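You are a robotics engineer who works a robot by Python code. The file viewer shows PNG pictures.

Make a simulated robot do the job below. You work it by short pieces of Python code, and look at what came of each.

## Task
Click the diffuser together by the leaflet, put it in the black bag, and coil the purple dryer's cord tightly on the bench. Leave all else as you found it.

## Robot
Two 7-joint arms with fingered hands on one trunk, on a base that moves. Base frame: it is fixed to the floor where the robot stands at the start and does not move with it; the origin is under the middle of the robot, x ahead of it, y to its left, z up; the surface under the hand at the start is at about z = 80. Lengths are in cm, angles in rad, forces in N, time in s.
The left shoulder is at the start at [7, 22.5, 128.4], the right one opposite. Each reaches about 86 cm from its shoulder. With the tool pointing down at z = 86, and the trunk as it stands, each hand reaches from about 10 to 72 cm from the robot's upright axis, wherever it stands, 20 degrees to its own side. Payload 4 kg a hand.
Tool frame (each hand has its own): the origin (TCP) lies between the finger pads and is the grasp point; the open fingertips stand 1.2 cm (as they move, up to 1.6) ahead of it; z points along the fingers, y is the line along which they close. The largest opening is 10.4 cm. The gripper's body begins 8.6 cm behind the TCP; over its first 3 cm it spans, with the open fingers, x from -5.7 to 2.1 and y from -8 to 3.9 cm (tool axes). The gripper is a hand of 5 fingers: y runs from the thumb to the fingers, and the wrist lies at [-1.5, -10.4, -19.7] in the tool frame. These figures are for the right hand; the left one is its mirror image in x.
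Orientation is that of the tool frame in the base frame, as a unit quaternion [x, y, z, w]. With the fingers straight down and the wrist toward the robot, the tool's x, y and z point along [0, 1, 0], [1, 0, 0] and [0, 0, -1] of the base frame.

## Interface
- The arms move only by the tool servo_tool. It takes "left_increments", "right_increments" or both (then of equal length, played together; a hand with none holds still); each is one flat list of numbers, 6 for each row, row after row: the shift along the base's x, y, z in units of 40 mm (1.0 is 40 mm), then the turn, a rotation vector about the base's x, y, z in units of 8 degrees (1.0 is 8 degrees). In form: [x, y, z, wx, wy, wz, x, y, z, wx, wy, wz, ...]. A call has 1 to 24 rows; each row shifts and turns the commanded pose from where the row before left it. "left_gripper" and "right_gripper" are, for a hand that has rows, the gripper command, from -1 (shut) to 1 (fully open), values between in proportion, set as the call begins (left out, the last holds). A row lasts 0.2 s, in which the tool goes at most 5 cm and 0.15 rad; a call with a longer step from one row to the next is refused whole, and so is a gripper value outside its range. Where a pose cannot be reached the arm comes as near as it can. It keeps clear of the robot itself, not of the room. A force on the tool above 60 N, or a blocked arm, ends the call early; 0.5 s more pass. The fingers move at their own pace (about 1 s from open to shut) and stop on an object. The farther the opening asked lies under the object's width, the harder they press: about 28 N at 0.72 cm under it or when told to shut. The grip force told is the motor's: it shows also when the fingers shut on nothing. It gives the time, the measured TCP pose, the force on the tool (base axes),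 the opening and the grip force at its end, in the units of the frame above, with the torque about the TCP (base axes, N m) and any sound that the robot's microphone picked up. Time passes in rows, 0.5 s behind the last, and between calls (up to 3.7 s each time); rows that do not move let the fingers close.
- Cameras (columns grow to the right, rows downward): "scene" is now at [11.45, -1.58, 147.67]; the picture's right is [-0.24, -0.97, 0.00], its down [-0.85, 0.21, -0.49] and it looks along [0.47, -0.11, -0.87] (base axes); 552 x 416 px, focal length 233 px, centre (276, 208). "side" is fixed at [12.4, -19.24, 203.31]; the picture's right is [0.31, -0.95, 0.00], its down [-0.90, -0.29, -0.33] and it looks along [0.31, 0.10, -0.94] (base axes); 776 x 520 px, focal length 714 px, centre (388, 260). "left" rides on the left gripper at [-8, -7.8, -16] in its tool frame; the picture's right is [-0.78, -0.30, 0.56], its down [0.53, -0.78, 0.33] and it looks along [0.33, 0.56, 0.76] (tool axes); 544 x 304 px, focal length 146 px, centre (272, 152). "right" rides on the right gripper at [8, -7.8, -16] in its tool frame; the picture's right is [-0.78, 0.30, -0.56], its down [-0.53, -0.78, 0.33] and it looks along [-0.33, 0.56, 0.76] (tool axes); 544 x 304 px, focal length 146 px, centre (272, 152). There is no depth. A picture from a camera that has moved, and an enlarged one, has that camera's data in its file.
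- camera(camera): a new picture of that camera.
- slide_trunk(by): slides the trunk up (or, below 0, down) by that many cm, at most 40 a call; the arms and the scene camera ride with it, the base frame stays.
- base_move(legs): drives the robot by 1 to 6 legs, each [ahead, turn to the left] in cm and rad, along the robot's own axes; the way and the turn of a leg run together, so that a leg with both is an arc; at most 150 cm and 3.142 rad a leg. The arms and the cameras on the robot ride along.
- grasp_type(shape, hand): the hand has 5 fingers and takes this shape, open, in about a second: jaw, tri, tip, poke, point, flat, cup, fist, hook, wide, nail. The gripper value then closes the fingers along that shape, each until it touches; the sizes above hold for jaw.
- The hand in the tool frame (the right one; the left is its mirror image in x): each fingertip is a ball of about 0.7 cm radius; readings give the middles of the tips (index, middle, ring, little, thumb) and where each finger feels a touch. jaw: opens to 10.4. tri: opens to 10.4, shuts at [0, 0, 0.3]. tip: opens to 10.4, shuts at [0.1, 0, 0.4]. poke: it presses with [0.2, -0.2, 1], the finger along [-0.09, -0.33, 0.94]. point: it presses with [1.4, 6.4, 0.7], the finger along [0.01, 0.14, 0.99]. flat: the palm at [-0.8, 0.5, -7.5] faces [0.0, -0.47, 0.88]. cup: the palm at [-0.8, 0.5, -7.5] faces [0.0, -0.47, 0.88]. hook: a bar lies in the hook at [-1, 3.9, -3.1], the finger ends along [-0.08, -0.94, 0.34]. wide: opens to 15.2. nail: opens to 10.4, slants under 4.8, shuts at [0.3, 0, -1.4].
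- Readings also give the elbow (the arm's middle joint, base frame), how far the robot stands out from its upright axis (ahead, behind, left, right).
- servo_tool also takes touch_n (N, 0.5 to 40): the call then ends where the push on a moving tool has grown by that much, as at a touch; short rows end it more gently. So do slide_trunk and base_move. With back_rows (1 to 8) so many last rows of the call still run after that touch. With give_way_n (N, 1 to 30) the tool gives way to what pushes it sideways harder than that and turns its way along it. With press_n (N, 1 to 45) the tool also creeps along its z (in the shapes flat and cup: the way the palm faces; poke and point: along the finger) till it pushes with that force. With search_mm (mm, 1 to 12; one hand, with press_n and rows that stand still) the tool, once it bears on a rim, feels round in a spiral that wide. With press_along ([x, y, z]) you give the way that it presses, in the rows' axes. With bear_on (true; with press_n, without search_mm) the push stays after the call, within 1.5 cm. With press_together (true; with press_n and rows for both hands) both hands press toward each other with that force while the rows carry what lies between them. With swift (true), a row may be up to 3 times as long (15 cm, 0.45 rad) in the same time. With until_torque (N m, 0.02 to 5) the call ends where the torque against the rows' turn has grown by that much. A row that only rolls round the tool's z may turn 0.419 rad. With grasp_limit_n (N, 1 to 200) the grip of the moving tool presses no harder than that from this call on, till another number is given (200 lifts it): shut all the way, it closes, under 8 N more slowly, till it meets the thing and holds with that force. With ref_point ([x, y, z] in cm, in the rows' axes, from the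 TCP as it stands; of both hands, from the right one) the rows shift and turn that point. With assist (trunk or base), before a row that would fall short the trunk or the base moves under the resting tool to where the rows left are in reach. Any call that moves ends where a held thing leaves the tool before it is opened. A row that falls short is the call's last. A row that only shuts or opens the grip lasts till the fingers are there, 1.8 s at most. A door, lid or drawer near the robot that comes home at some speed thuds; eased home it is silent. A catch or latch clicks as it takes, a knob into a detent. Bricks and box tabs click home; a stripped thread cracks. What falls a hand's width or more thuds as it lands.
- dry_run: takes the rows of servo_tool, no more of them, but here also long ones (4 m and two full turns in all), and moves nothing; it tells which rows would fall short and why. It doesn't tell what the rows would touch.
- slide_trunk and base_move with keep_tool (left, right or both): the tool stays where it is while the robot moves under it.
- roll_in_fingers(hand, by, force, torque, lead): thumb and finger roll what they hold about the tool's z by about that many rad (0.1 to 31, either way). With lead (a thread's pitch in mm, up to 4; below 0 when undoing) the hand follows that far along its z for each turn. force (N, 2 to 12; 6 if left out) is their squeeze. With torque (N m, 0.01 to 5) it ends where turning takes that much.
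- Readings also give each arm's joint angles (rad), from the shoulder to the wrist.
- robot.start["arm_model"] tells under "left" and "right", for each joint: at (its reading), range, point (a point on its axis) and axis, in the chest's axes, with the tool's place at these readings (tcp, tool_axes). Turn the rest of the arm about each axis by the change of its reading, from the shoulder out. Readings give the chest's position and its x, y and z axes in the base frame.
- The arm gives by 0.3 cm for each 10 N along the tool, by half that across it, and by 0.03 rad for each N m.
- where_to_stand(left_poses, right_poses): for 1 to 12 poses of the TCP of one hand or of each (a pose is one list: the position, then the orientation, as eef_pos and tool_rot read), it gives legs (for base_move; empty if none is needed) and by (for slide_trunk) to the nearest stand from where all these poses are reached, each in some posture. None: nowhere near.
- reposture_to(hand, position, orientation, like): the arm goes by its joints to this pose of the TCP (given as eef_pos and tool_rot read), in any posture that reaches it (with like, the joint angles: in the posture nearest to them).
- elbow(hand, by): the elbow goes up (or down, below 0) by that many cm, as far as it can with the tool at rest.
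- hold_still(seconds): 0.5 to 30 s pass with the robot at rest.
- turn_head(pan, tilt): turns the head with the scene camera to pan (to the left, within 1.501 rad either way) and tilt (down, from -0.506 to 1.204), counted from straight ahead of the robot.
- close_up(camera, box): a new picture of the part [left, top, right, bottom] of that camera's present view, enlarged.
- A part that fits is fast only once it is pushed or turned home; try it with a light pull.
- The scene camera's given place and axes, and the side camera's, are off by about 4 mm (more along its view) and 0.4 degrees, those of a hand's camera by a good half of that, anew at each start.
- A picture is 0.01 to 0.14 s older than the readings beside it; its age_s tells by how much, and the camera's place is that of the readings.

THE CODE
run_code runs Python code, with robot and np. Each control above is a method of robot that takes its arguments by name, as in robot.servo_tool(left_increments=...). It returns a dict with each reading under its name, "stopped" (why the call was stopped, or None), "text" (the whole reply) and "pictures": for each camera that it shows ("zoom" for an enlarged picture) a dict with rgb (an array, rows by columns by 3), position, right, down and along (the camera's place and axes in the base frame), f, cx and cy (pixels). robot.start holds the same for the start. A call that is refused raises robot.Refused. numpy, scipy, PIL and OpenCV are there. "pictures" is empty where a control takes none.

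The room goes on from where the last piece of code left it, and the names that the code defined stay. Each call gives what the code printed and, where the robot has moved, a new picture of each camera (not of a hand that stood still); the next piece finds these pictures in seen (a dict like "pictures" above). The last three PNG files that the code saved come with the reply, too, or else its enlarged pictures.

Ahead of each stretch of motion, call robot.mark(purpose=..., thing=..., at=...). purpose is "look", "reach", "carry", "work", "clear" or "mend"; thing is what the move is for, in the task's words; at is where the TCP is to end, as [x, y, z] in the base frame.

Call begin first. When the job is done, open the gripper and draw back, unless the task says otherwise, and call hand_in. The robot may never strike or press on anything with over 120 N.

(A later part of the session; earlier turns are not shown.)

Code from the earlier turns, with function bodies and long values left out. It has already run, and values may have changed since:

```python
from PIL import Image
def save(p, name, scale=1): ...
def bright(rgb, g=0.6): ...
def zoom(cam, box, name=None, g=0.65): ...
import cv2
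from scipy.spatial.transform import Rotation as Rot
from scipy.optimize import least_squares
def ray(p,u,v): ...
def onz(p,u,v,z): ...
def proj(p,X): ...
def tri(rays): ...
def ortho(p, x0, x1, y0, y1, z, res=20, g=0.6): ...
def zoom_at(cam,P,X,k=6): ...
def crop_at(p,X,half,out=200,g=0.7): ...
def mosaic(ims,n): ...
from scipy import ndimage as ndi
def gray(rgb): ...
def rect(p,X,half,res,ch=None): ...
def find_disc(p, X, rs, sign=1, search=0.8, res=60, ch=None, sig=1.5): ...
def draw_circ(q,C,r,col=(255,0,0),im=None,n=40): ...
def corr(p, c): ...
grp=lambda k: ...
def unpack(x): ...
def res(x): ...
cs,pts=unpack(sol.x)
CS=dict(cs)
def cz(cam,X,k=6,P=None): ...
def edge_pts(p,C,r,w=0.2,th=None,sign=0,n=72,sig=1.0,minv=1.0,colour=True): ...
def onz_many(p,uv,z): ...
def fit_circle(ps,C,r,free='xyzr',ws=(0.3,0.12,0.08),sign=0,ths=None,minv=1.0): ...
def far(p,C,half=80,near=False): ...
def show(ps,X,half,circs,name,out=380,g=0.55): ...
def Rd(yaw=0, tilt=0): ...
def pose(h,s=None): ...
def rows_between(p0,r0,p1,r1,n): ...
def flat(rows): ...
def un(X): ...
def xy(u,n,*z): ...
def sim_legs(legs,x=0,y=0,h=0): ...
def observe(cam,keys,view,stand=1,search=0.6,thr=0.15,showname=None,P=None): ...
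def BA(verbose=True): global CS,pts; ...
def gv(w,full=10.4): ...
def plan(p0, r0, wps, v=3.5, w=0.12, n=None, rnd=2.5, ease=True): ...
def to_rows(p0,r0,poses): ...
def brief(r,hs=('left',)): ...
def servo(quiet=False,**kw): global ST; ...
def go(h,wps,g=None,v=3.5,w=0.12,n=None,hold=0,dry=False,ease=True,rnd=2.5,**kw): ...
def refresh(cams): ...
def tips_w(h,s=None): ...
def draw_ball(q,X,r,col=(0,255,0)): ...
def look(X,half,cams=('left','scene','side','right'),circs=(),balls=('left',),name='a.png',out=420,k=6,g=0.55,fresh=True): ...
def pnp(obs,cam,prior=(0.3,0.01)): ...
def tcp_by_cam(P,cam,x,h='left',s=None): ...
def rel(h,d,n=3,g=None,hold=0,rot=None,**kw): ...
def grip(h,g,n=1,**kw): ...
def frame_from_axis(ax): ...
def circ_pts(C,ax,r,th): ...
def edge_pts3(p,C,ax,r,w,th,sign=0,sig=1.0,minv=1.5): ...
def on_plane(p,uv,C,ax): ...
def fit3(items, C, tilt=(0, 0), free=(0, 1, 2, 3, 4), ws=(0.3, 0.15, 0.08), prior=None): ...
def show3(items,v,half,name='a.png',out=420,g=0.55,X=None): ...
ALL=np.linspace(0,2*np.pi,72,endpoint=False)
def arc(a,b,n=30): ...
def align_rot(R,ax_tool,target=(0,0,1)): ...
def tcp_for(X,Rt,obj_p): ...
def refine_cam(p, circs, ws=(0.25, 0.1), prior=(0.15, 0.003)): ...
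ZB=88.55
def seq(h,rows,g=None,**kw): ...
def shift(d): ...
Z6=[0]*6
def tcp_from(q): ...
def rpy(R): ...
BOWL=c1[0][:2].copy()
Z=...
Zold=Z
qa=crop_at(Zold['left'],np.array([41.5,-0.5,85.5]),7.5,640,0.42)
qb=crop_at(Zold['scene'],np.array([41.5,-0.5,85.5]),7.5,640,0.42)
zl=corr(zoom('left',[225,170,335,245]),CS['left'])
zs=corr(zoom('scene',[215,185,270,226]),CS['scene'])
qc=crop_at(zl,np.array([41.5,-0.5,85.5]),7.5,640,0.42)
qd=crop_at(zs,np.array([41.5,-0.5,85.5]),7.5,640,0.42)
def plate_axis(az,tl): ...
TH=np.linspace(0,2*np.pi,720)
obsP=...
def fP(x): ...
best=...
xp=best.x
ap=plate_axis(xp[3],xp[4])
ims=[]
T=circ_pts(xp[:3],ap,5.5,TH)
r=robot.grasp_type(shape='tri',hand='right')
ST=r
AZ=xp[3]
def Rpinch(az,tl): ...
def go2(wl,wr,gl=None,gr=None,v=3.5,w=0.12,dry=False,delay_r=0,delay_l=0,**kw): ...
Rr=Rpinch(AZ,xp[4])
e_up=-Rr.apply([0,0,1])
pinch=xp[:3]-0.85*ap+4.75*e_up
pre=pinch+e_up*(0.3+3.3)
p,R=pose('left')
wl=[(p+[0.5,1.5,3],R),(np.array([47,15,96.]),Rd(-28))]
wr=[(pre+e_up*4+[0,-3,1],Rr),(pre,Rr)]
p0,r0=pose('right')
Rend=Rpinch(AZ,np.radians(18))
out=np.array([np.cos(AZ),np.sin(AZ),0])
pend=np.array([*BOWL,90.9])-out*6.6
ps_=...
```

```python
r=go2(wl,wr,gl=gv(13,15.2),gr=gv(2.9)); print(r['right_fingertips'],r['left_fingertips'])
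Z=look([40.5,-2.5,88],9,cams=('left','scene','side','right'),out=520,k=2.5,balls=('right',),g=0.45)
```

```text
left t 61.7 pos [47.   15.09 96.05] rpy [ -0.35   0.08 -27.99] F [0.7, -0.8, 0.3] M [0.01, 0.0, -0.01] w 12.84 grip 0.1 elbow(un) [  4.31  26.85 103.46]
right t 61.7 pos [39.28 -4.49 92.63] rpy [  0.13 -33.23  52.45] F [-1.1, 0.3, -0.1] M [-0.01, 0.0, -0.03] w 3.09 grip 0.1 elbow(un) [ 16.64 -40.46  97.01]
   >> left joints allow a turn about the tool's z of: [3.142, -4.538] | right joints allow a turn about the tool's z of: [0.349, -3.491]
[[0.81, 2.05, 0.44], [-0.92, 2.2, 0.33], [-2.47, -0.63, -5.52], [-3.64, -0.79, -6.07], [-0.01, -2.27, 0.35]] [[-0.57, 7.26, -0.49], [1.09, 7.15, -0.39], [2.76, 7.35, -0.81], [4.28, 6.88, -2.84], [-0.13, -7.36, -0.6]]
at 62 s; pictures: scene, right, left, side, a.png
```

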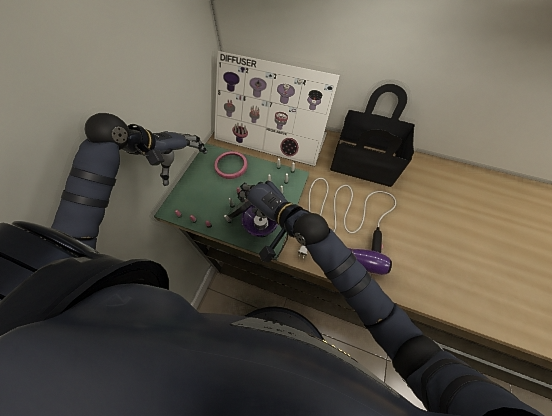

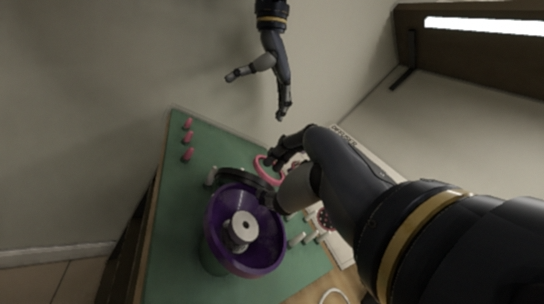

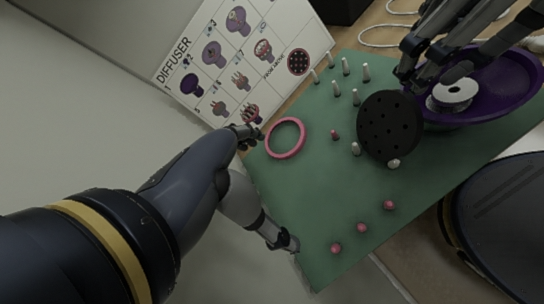

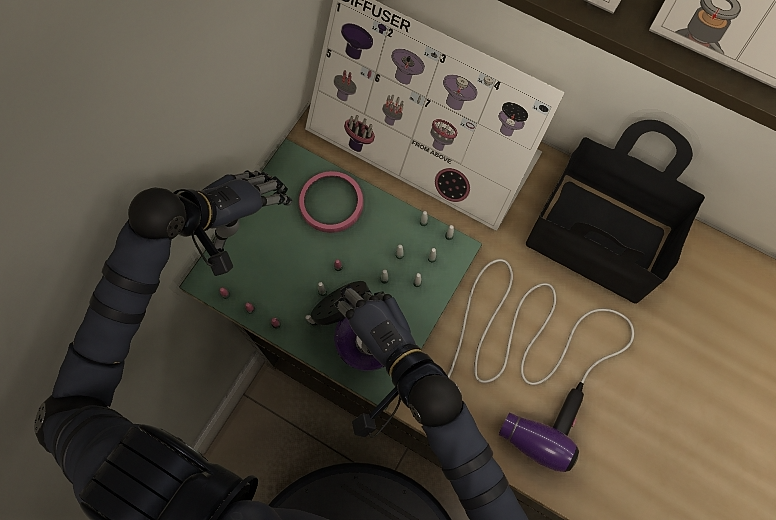

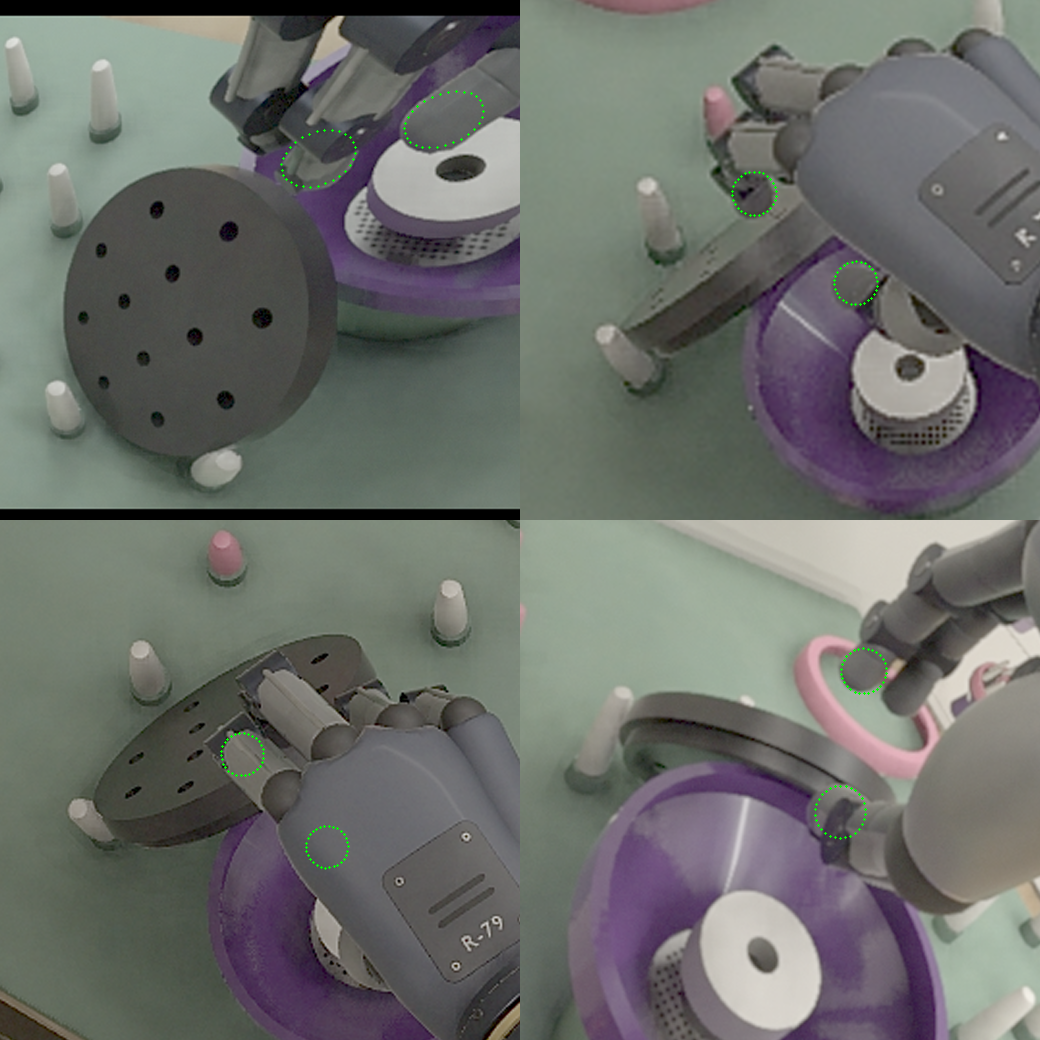

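```python
pl=cz('left',xp[:3],3.3); ps=cz('side',xp[:3],6); pr_=cz('right',xp[:3],4)
o=observe('left',['w1','w2','w3','w4','w5','w6','p1','p2','p3','p4','w7'],'left6'); x,e=pnp(o,'left'); print(x,e); pl=corr(pl,x)
HOLES=np.array([[4.1*np.cos(a),4.1*np.sin(a)] for a in np.radians(np.arange(8)*45)]+[[1.8*np.cos(a),1.8*np.sin(a)] for a in np.radians(-22.5+np.arange(4)*90)])
def holes3(C,a,ph):
    e1,e2,_=frame_from_axis(a); c,s=np.cos(ph),np.sin(ph); h=HOLES@np.array([[c,s],[-s,c]])
    return np.asarray(C)+np.outer(h[:,0],e1)+np.outer(h[:,1],e2)
ql=crop_at(corr(Z['left'],x),np.array([40.5,-2.5,88]),9,520); qs=crop_at(Z['side'],np.array([40.5,-2.5,88]),9,520)
ql0=crop_at(Z['left'],np.array([40.5,-2.5,88]),9,520); ql=corr(ql0,x)
hl=[(157,209),(229,231),(262,318),(225,400),(157,419),(104,383),(83,317),(101,250),(172,273),(195,337),(143,358),(124,301)]
hs=[(319,138),(192,187),(137,239),(133,272),(186,266),(197,208),(195,235)]
def fH(x_):
    H=holes3(x_[:3],plate_axis(x_[3],x_[4]),x_[5]);R=[]
    for q,P_ in ((ql,hl),(qs,hs)):
        uv=proj(q,H)
        for u in P_:
            j=np.argmin(np.linalg.norm(uv-np.array(u),axis=1)); R+=list((uv[j]-u)/29)
    return np.array(R)
best=min((least_squares(fH,[*xp,ph],loss='soft_l1',f_scale=0.05) for ph in np.radians(np.arange(0,90,10))),key=lambda s:s.cost)
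print(best.x[:3],np.degrees(best.x[3:]),np.abs(best.fun).max())
xp=best.x[:5]; PH=best.x[5]; ap=plate_axis(xp[3],xp[4])
q=crop_at(pr_,xp[:3],7,900,0.4)
for d_,r_,col in [(0,5.5,(255,0,0)),(-1,5.5,(0,255,0)),(-1.7,5.05,(0,128,255))]:
    for u,w_ in proj(q,circ_pts(xp[:3]+d_*ap,ap,r_,ALL)): cv2.circle(q['rgb'],(int(u),int(w_)),1,col,-1)
Image.fromarray(q['rgb']).save('a.png')
```

```text
left w1 0.24 [0.12 0.1 ]
left w2 0.25 [0.13 0.09]
left w3 0.3 [0.11 0.09]
left w4 0.31 [0.13 0.08]
left w5 0.34 [0.1  0.08]
left w6 0.32 [0.11 0.07]
left p1 0.27 [0.08 0.1 ]
left p2 0.24 [0.02 0.14]
left p3 0.23 [0.03 0.1 ]
left p4 0.23 [0.03 0.09]
left w7 0.33 [0.07 0.08]
[0.11 0.   0.05 0.   0.   0.  ] 0.005812779518043392
[42.54 -0.45 86.08] [54.02 56.4  26.71] 0.03790759113748707
at 62 s; pictures: a.png
```

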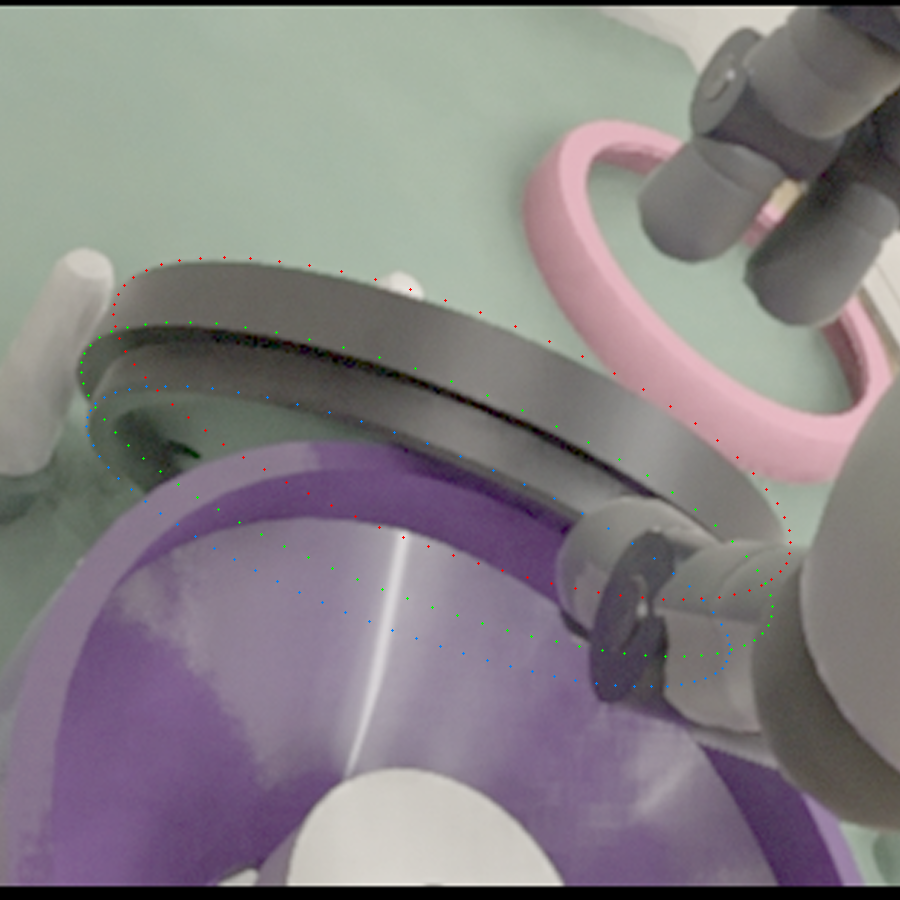

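```python
AZ=xp[3]; out=np.array([np.cos(AZ),np.sin(AZ),0]); hh=np.array([np.sin(AZ),-np.cos(AZ),0])
lat=(xp[:2]-BOWL)@hh[:2]; print('lateral',lat)
th_t=np.array([-0.01,-2.27,0.35])
def at_thumb(r_,z_,tl):
    R=Rpinch(AZ,np.radians(tl)); X=np.array([*BOWL,z_])+out*r_+hh*lat
    return X-R.apply(th_t),R
wp=[at_thumb(3.45,89.25,56.5),at_thumb(5.2,89.35,62),at_thumb(6.1,89.25,67),at_thumb(6.8,89.02,72)]
for a_,b_ in wp: print(a_)
r=go('right',wp,v=0.8,w=0.07,rnd=0.3,touch_n=5); print(r['right_fingertips'])
Z=look([41.5,-1.5,87],9,cams=('left','scene','side','right'),out=520,k=2.5,balls=('right',),g=0.45)
```

```text
lateral -0.07125362912334054
[40.4  -3.38 90.79]
[41.51 -1.85 90.72]
[42.1  -1.03 90.46]
[42.57 -0.38 90.05]
right t 64.6 pos [41.75 -1.52 90.59] rpy [ -0.01 -24.51  54.36] F [-1.7, -3.4, 1.0] M [-0.09, 0.06, -0.04] w 2.89 grip 0.0 elbow(un) [ 20.91 -36.08  99.1 ]
   >> right_touch: [-, -, -, -, [-0.35, -2.68, 1.21]] | right joints allow a turn about the tool's z of: [0.175, -1.745] | stopped in row 9 (right hand): the force on the tool changed by as much as was asked; the commanded pose now lies on the row's line, as far along as the tool got
   STOPPED: stopped in row 9 (right hand): the force on the tool changed by as much as was asked; the commanded pose now lies on the row's line, as far along as the tool got
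[[0.81, 2.05, 0.44], [-0.92, 2.2, 0.33], [-2.47, -0.63, -5.52], [-3.64, -0.79, -6.07], [0.05, -2.39, 0.46]]
at 65 s; pictures: scene, right, side, a.png
```

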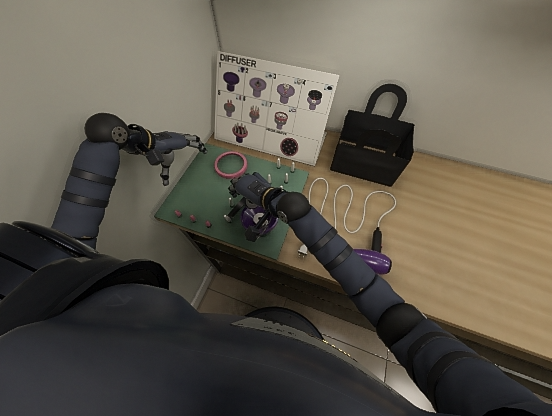

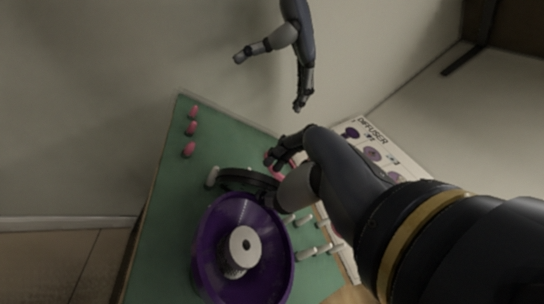

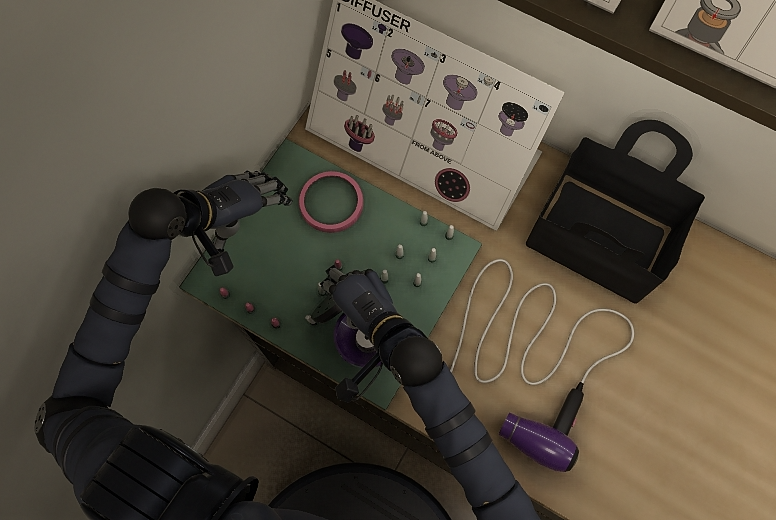

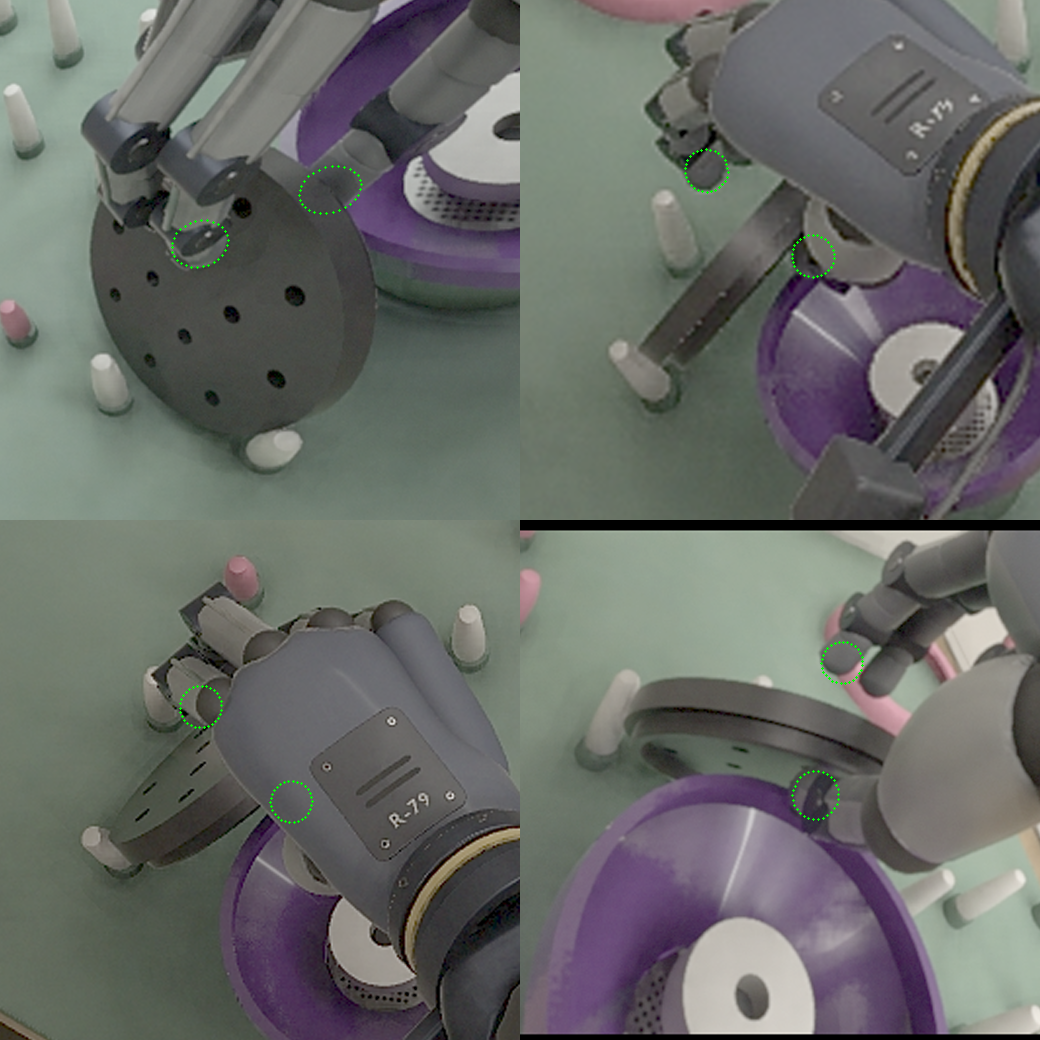

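```python
def fit_plate(views,x0):
    def f(x_):
        H=holes3(x_[:3],plate_axis(x_[3],x_[4]),x_[5]);R=[]
        for q,P_,sc in views:
            uv=proj(q,H)
            for u in P_:
                j=np.argmin(np.linalg.norm(uv-np.array(u),axis=1)); R+=list((uv[j]-u)/sc)
        return np.array(R)
    b=min((least_squares(f,np.array(x0)+[0,0,0,0,0,np.radians(k)],loss='soft_l1',f_scale=0.05) for k in range(-30,31,10)),key=lambda s:s.cost)
    print(b.x[:3],np.degrees(b.x[3:]),np.abs(b.fun).max()); return b.x
Xc=np.array([41.5,-1.5,87])
ql=corr(crop_at(Z['left'],Xc,9,520),x); qs=crop_at(Z['side'],Xc,9,520)
xq=fit_plate([(ql,[(242,208),(294,295),(276,379),(211,398),(149,360),(115,295),(152,278),(184,336),(232,314)],29),(qs,[(150,268),(149,294),(186,277),(198,249),(205,227)],29)],[42.7,0,86.3,np.radians(48),np.radians(63),PH])
aq=plate_axis(xq[3],xq[4]); p,R=pose('right')
print('plate centre in tool',R.inv().apply(xq[:3]-p),'normal',R.inv().apply(aq))
T=tips_w('right')
for i in (0,1,4):
    d_=T[i]-xq[:3]; print(i,'d',d_@aq,'s',np.linalg.norm(d_-aq*(d_@aq)),'r',np.linalg.norm(T[i][:2]-BOWL),'z',T[i][2])
Z2=look(T[4],4,cams=('left','right'),out=600,k=5,balls=('right',),g=0.45,circs=[[*BOWL,ZB,5.1],[*BOWL,ZB,5.5]])
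```

```text
[42.82  0.13 86.47] [62.71 64.84 32.78] 0.2002898911537492
plate centre in tool [0.09 0.08 4.57] normal [ 0.13  0.99 -0.02]
0 d 2.1123038524376696 s 4.118146167328225 r 9.536238025077374 z 91.04004711156475
1 d 2.0351378024754387 s 4.396788282331635 r 9.630433503126396 z 91.20254432469756
4 d -2.3888659954558684 s 4.151756817812139 r 5.467852536571452 z 89.17991482293137
at 65 s; pictures: a.png
```

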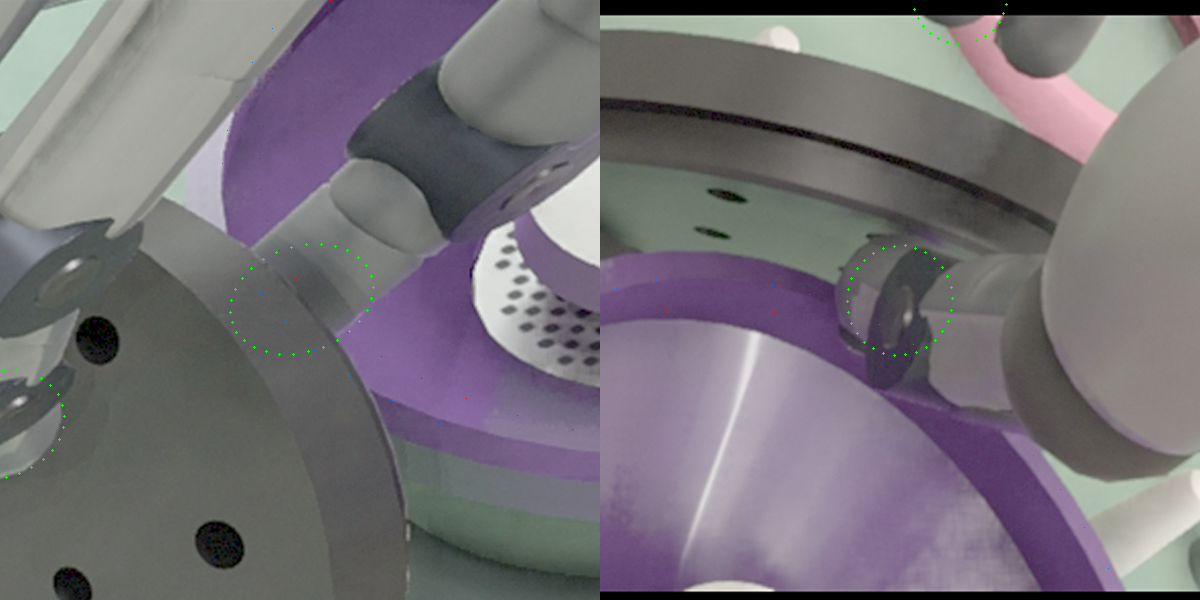

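```python
wp=[at_thumb(5.25,89.85,65.5),at_thumb(6.45,89.7,69),at_thumb(7.0,89.1,73)]
r=go('right',wp,v=0.6,w=0.06,rnd=0.2,touch_n=5); print(r['right_fingertips'])
if not r['stopped']:
    r=grip('right',-1,grasp_limit_n=14); print(r['right_fingertips'])
Z=look([42,-1,87],9,cams=('left','scene','side','right'),out=520,k=2.5,balls=('right',),g=0.45,circs=[[*BOWL,ZB,5.1]])
```

```text
right t 66.5 pos [42.83 -0.26 90.08] rpy [  0.3  -16.95  54.04] F [0.3, 0.2, 0.3] M [-0.04, 0.02, 0.0] w 3.03 grip 0.1 elbow(un) [ 26.5  -34.79 102.77]
   >> right joints allow a turn about the tool's z of: [0.175, -1.222]
[[0.81, 2.05, 0.44], [-0.92, 2.2, 0.33], [-2.47, -0.63, -5.52], [-3.64, -0.79, -6.07], [0.0, -2.2, 0.34]]
right t 68.0 pos [42.83 -0.26 90.11] rpy [  0.23 -17.09  54.05] F [0.3, -0.1, 0.7] M [0.01, -0.01, -0.02] w 0.99 grip 13.2 elbow(un) [ 26.5  -34.79 102.77]
   >> left_mean force: [0.04, -0.1, 0.01] | right_mean force: [0.04, -0.05, -0.21] | right_touch: [[0.81, 0.33, 0.38], [-0.95, 0.53, 0.22], -, -, [0.08, -1.2, -0.91]] | right joints allow a turn about the tool's z of: [0.175, -1.222]
[[0.85, 1.04, 0.4], [-0.86, 1.07, 0.35], [-2.47, -0.63, -5.52], [-3.64, -0.79, -6.07], [0.01, -1.39, 0.28]]
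at 68 s; pictures: scene, right, side, a.png
```

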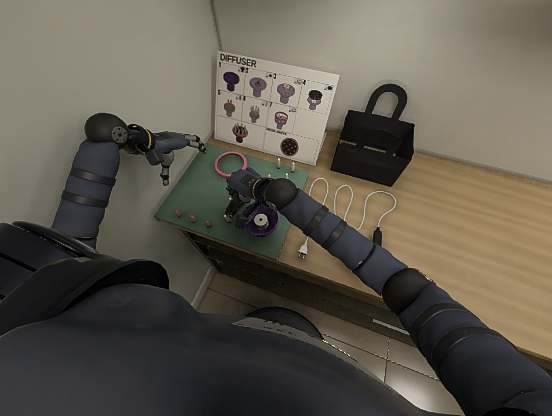

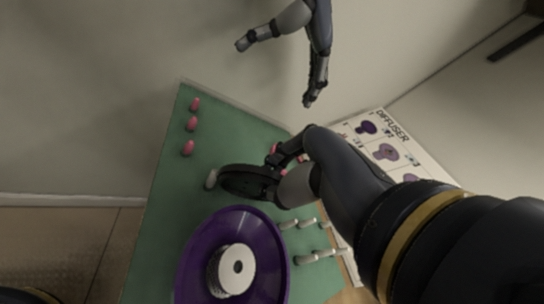

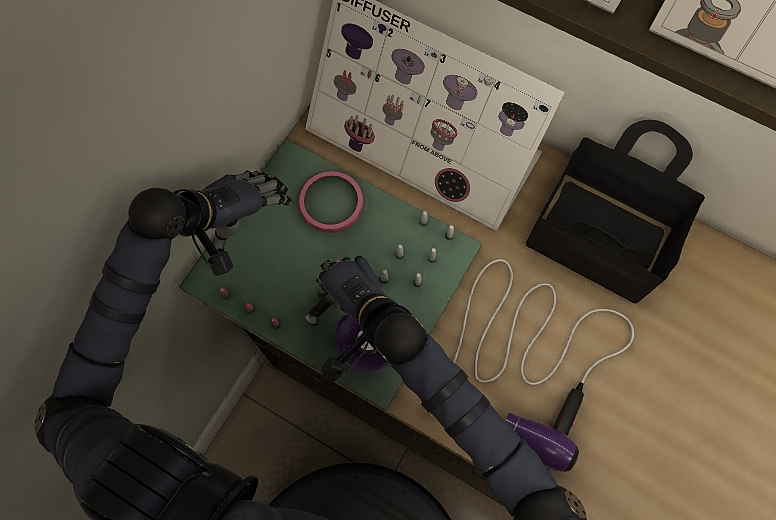

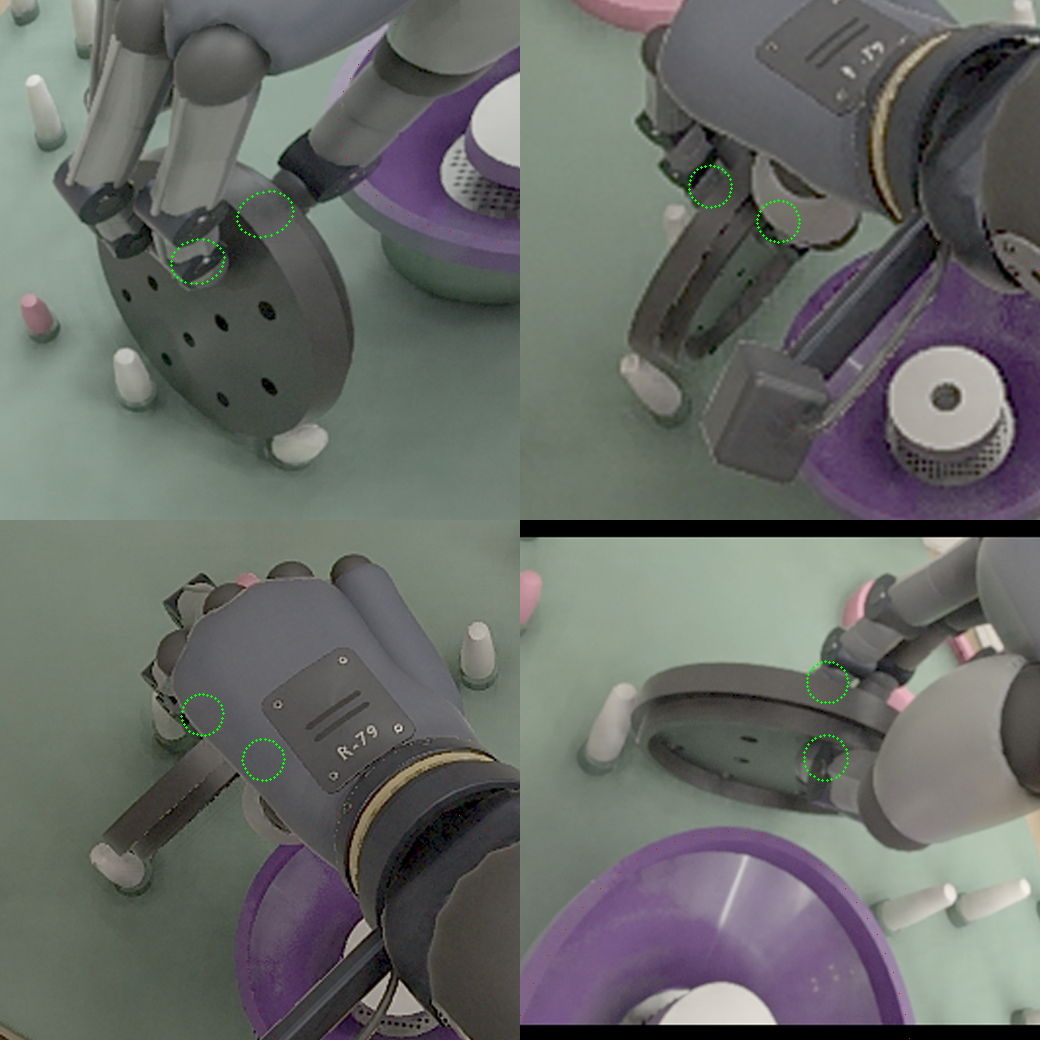

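```python
p,R=pose('right')
def RZ(r_,z_): return np.array([*BOWL,z_])+out*r_
wp=[(p+hh*0.5+[0,0,2.0],R),(p+hh*0.6+[0,0,6.7],R),(RZ(2.5,98.3),Rpinch(AZ,np.radians(47))),(RZ(-6.0,96.0),Rpinch(AZ,np.radians(22)))]
robot.mark(purpose='mend',thing='black plate',at=list(map(float,RZ(-6.5,91))))
d=go('right',wp,dry=True,v=1.8,w=0.09,rnd=1)
if 'every row is in reach' in d['text']:
    r=go('right',wp,v=1.8,w=0.09,rnd=1); print(r['right_fingertips'])
    Z=look([37.5,-5,90],11,cams=('left','scene','side','right'),out=520,k=2.3,balls=('right',),g=0.45,circs=[[*BOWL,ZB,5.1]])
```

```text
16 every row is in reach
right fingertips at the last pose, as now bent (base frame): [[33.6, -11.2, 96.8], [35.0, -12.1, 96.9], [32.7, -18.1, 97.4], [33.3, -19.3, 97.5], [33.7, -12.5, 94.6]]
right t 71.7 pos [ 33.93 -12.23  95.91] rpy [ -0.73 -67.87  54.54] F [-0.2, 0.4, -1.0] M [-0.02, -0.02, 0.01] w 0.72 grip 13.7 elbow(un) [ 12.09 -51.64  98.36]
   >> right_touch: [[0.85, 0.5, 0.24], [-0.89, 0.5, 0.24], -, -, [-0.03, -0.59, 0.21]] | right joints allow a turn about the tool's z of: [1.047, -2.443]
[[0.98, 0.91, 0.28], [-0.92, 0.91, 0.42], [-2.44, -0.39, -6.54], [-3.68, -0.7, -7.07], [0.04, -1.13, 0.14]]
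at 72 s; pictures: scene, right, side, a.png
```

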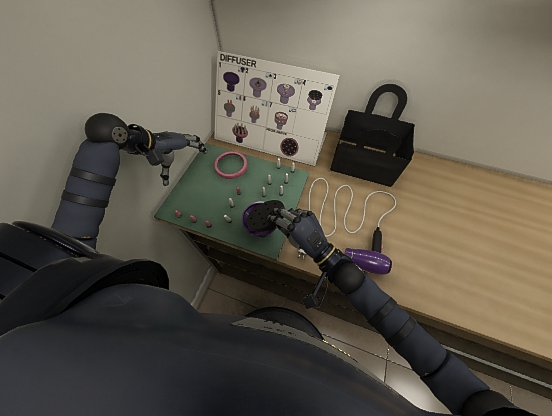

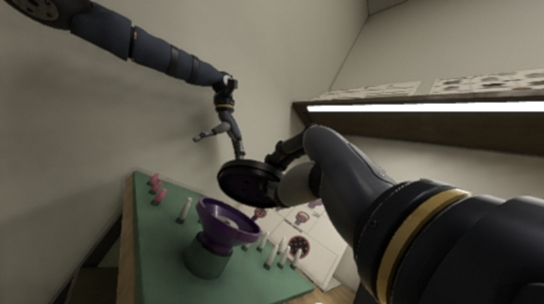

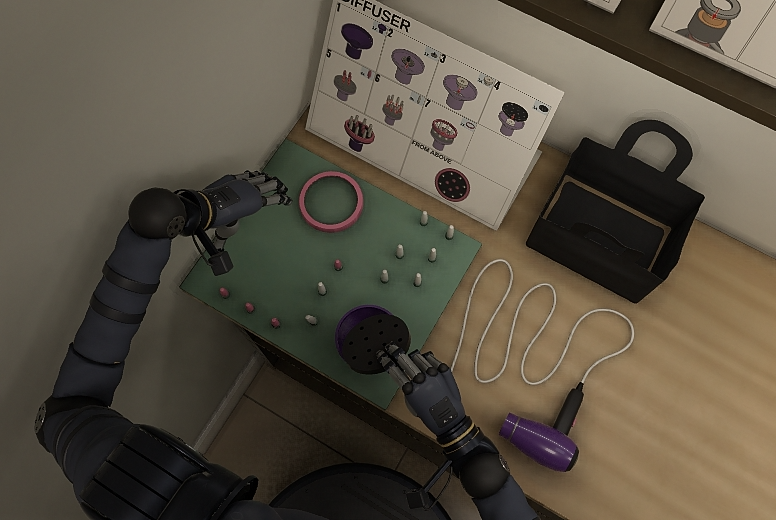

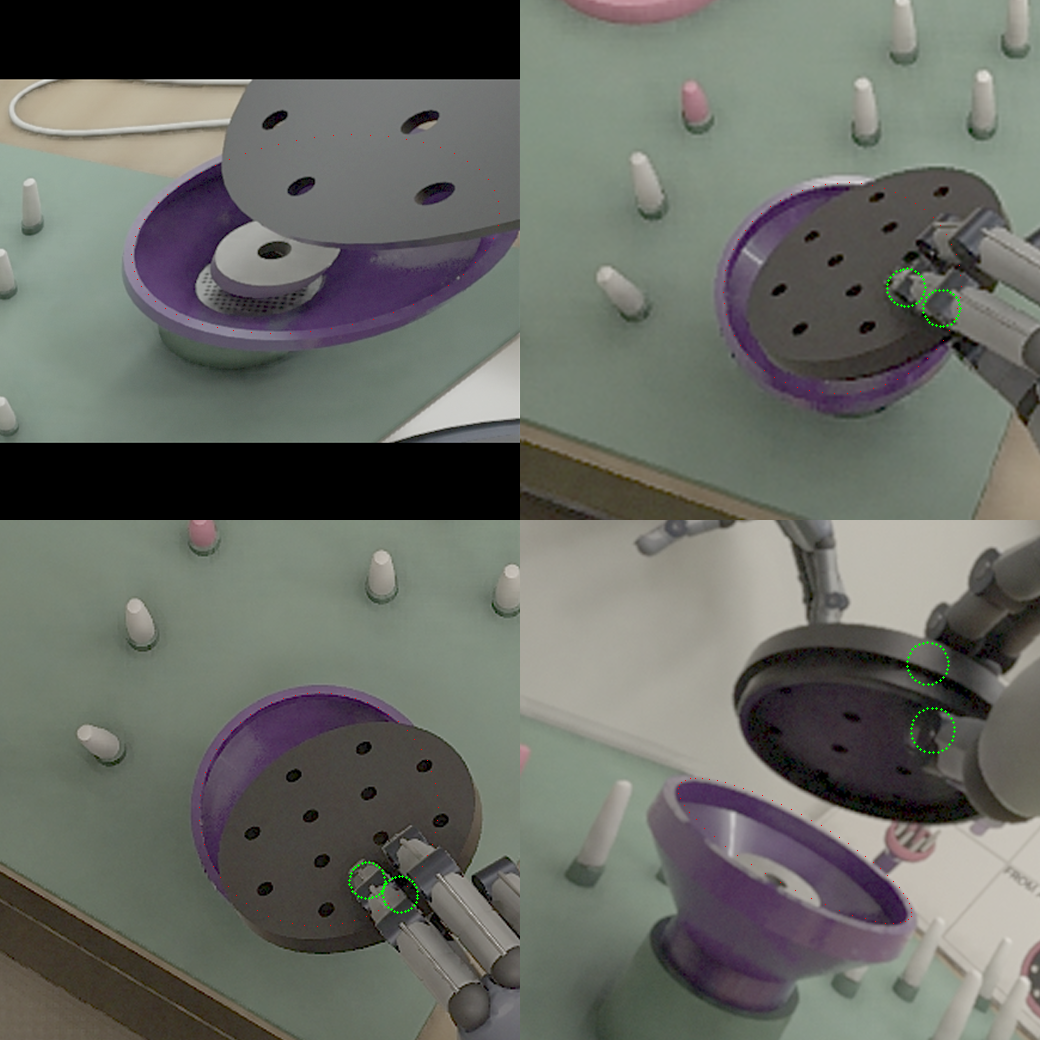

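```python
def dark_blobs(q,near,rad_px,win=2.2):
    # centroid of the dark blob near each predicted pixel
    g=cv2.GaussianBlur(gray(q['rgb']),(0,0),1.0); out=[]
    for u,v_ in near:
        w=int(rad_px*win)+2; u0,v0=int(u),int(v_)
        if u0-w<0 or v0-w<0 or u0+w>=g.shape[1] or v0+w>=g.shape[0]: out.append(None);continue
        P_=g[v0-w:v0+w+1,u0-w:u0+w+1]; bg=np.median(P_); lo=np.percentile(P_,1.5)
        if bg-lo<0.25*bg: out.append(None);continue
        lab,n=ndi.label(P_<(bg+lo)/2); best=None
        for i in range(1,n+1):
            m=ndi.binary_fill_holes(lab==i); a=m.sum()
            if m[0].any() or m[-1].any() or m[:,0].any() or m[:,-1].any(): continue
            if 0.3*np.pi*rad_px**2<a<1.8*np.pi*rad_px**2:
                yy,xx=np.nonzero(m); c=np.array([xx.mean()+u0-w+.5,yy.mean()+v0-w+.5]); d=np.linalg.norm(c-[u,v_])
                if best is None or d<best[0]: best=(d,c)
        out.append(None if best is None else best[1])
    return out
def refit_plate(ps,x0,free=(0,1,2,3,4,5),name=None,win=2.6,mode='azt'):
    x_=np.array(x0,float); free=list(free)
    axf=(lambda u:plate_axis(u[3],u[4])) if mode=='azt' else (lambda u:np.array([u[3],u[4],1])/np.linalg.norm([u[3],u[4],1]))
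    for it_ in range(3):
        H=holes3(x_[:3],axf(x_),x_[5]); O=[]
        for p_ in ps:
            d=(x_[:3]-p_['position'])@p_['along']; sc=p_['f']/d
            for j,c in enumerate(dark_blobs(p_,proj(p_,H),0.35*sc,win)):
                if c is not None: O.append((p_,j,c,sc))
        def f(z):
            u=x_.copy();u[free]=z;H=holes3(u[:3],axf(u),u[5])
            return np.concatenate([(proj(p_,H[j])-c)/sc for p_,j,c,sc in O])
        s=least_squares(f,x_[free],loss='cauchy',f_scale=0.03); x_[free]=s.x
    print('plate',x_[:3],np.degrees(x_[3:]),'n',len(O),'med',np.median(np.abs(s.fun)).round(3),'max',np.abs(s.fun).max().round(3))
    if name:
        ims=[]
        for p_ in ps:
            q=crop_at(p_,x_[:3],7,430,0.45)
            for u,w_ in proj(q,holes3(x_[:3],axf(x_),x_[5])): cv2.circle(q['rgb'],(int(u),int(w_)),2,(255,0,0),-1)
            for u,w_ in proj(q,circ_pts(x_[:3],axf(x_),5.5,ALL)): cv2.circle(q['rgb'],(int(u),int(w_)),1,(0,255,0),-1)
            ims.append(q['rgb'])
        Image.fromarray(np.hstack(ims)).save(name)
    return x_
Xc=np.array([37.5,-5,90]); sc=520/22
qs=crop_at(Z['side'],Xc,11,520); qn=crop_at(Z['scene'],Xc,11,520)
xq=fit_plate([(qs,[(363,228),(424,246),(440,300),(293,255),(252,313),(265,368),(326,389),(368,273),(310,295),(321,340),(380,317)],sc),(qn,[(356,197),(420,191),(291,237),(259,290),(279,329),(347,327),(315,260),(369,227),(333,290)],sc)],[36.2,-9.2,94,AZ,np.radians(35),PH])
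ps=[cz('side',xq[:3],6),cz('scene',xq[:3],5)]
xq=refit_plate(ps,xq,name='a.png')
aq=plate_axis(xq[3],xq[4]); p,R=pose('right')
print('plate centre in tool',R.inv().apply(xq[:3]-p),'normal',R.inv().apply(aq))
```

```text
[35.78 -9.41 94.34] [54.45 32.45 16.54] 0.03936791193891426
plate [35.76 -9.45 94.34] [54.39 32.25 16.34] n 20 med 0.006 max 0.02
plate centre in tool [ 0.16 -0.2   3.67] normal [0.   0.98 0.18]
at 72 s; pictures: a.png
```

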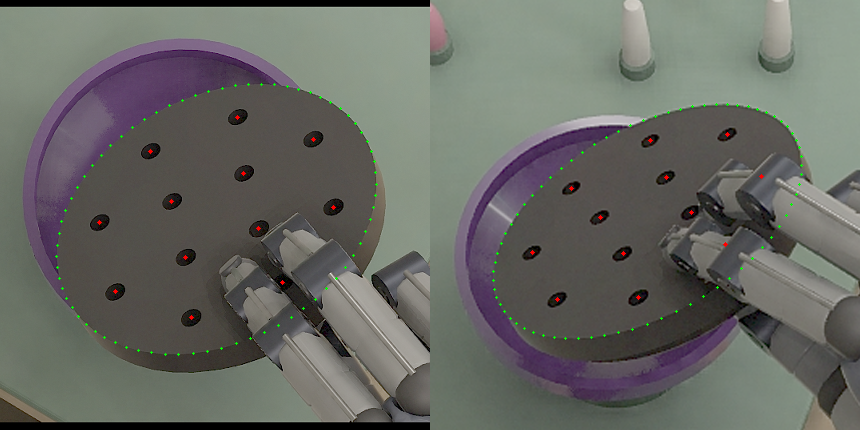

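```python
p,R=pose('right'); pl_c=R.inv().apply(xq[:3]-p); pl_n=R.inv().apply(aq)
AZ=xq[3]; out=np.array([np.cos(AZ),np.sin(AZ),0]); hh=np.array([np.sin(AZ),-np.cos(AZ),0])
a20=plate_axis(AZ,np.radians(20)); Rr=align_rot(R,pl_n,a20); C20=np.array([*BOWL,92.7])
pr_t=C20-Rr.apply(pl_c)
def Rgrip(a,ydir):
    z=-np.array(a); y=np.array(ydir)-z*(z@ydir); y/=np.linalg.norm(y); return Rot.from_matrix(np.array([np.cross(y,z),y,z]).T)
Rl=Rgrip(a20,hh); GP=np.array([0.15,-0.3,-0.45])
pl_t=C20-Rl.apply(GP)+a20*3.2
p,R=pose('left')
wl=[(p+[-4,-8,4],Rd(-32)),(pl_t+a20*2.0,Rl),(pl_t,Rl)]; wr=[(pr_t,Rr)]
robot.mark(purpose='mend',thing='black plate',at=list(map(float,pl_t-a20*3.2)))
d=go2(wl,wr,dry=True,v=3,w=0.07)
if 'every row is in reach' in d['text']:
    r=go2(wl,wr,v=3,w=0.07)
    Z=look(C20,11,cams=('left','scene','side','right'),out=520,k=2.3,balls=('left',),g=0.45,circs=[[*BOWL,ZB,5.1]],name='b.png')
    p,R=pose('right'); C_=p+R.apply(pl_c)
    ps=[cz('side',C_,6),cz('scene',C_,5),cz('left',C_,3.5)]
    xq=refit_plate(ps,[*C_,AZ,np.radians(20),xq[5]],name='a.png')
```

```text
11 every row is in reach
left fingertips at the last pose, as now bent (base frame): [[43.7, -11.6, 96.0], [44.7, -10.3, 95.3], [45.7, -9.0, 95.2], [46.7, -7.0, 96.6], [32.2, -2.7, 95.9]]
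right fingertips at the last pose, as now bent (base frame): [[34.9, -9.8, 94.4], [36.4, -10.8, 94.4], [33.6, -17.4, 94.3], [34.2, -18.5, 94.2], [35.4, -10.7, 92.5]]
left t 74.3 pos [38.17 -6.97 95.35] rpy [-19.89  -0.14 -35.6 ] F [0.0, 0.1, 0.6] M [-0.01, -0.02, -0.02] w 12.84 grip 0.0 elbow(un) [ 5.8  19.64 98.65]
right t 74.3 pos [ 35.45 -10.69  93.72] rpy [ -1.19 -80.17  55.23] F [0.0, 0.1, -0.5] M [-0.01, 0.03, 0.01] w 0.72 grip 14.2 elbow(un) [ 12.05 -46.24  96.66]
   >> right_touch: [[0.96, 0.5, 0.19], [-0.91, 0.47, 0.33], -, -, [0.03, -0.56, 0.21]] | left joints allow a turn about the tool's z of: [3.665, -1.047] | right joints allow a turn about the tool's z of: [1.396, -2.269]
plate [37.4  -7.6  92.71] [55.48 20.27 13.8 ] n 33 med 0.017 max 0.167
at 74 s; pictures: scene, right, left, side, b.png, a.png
```

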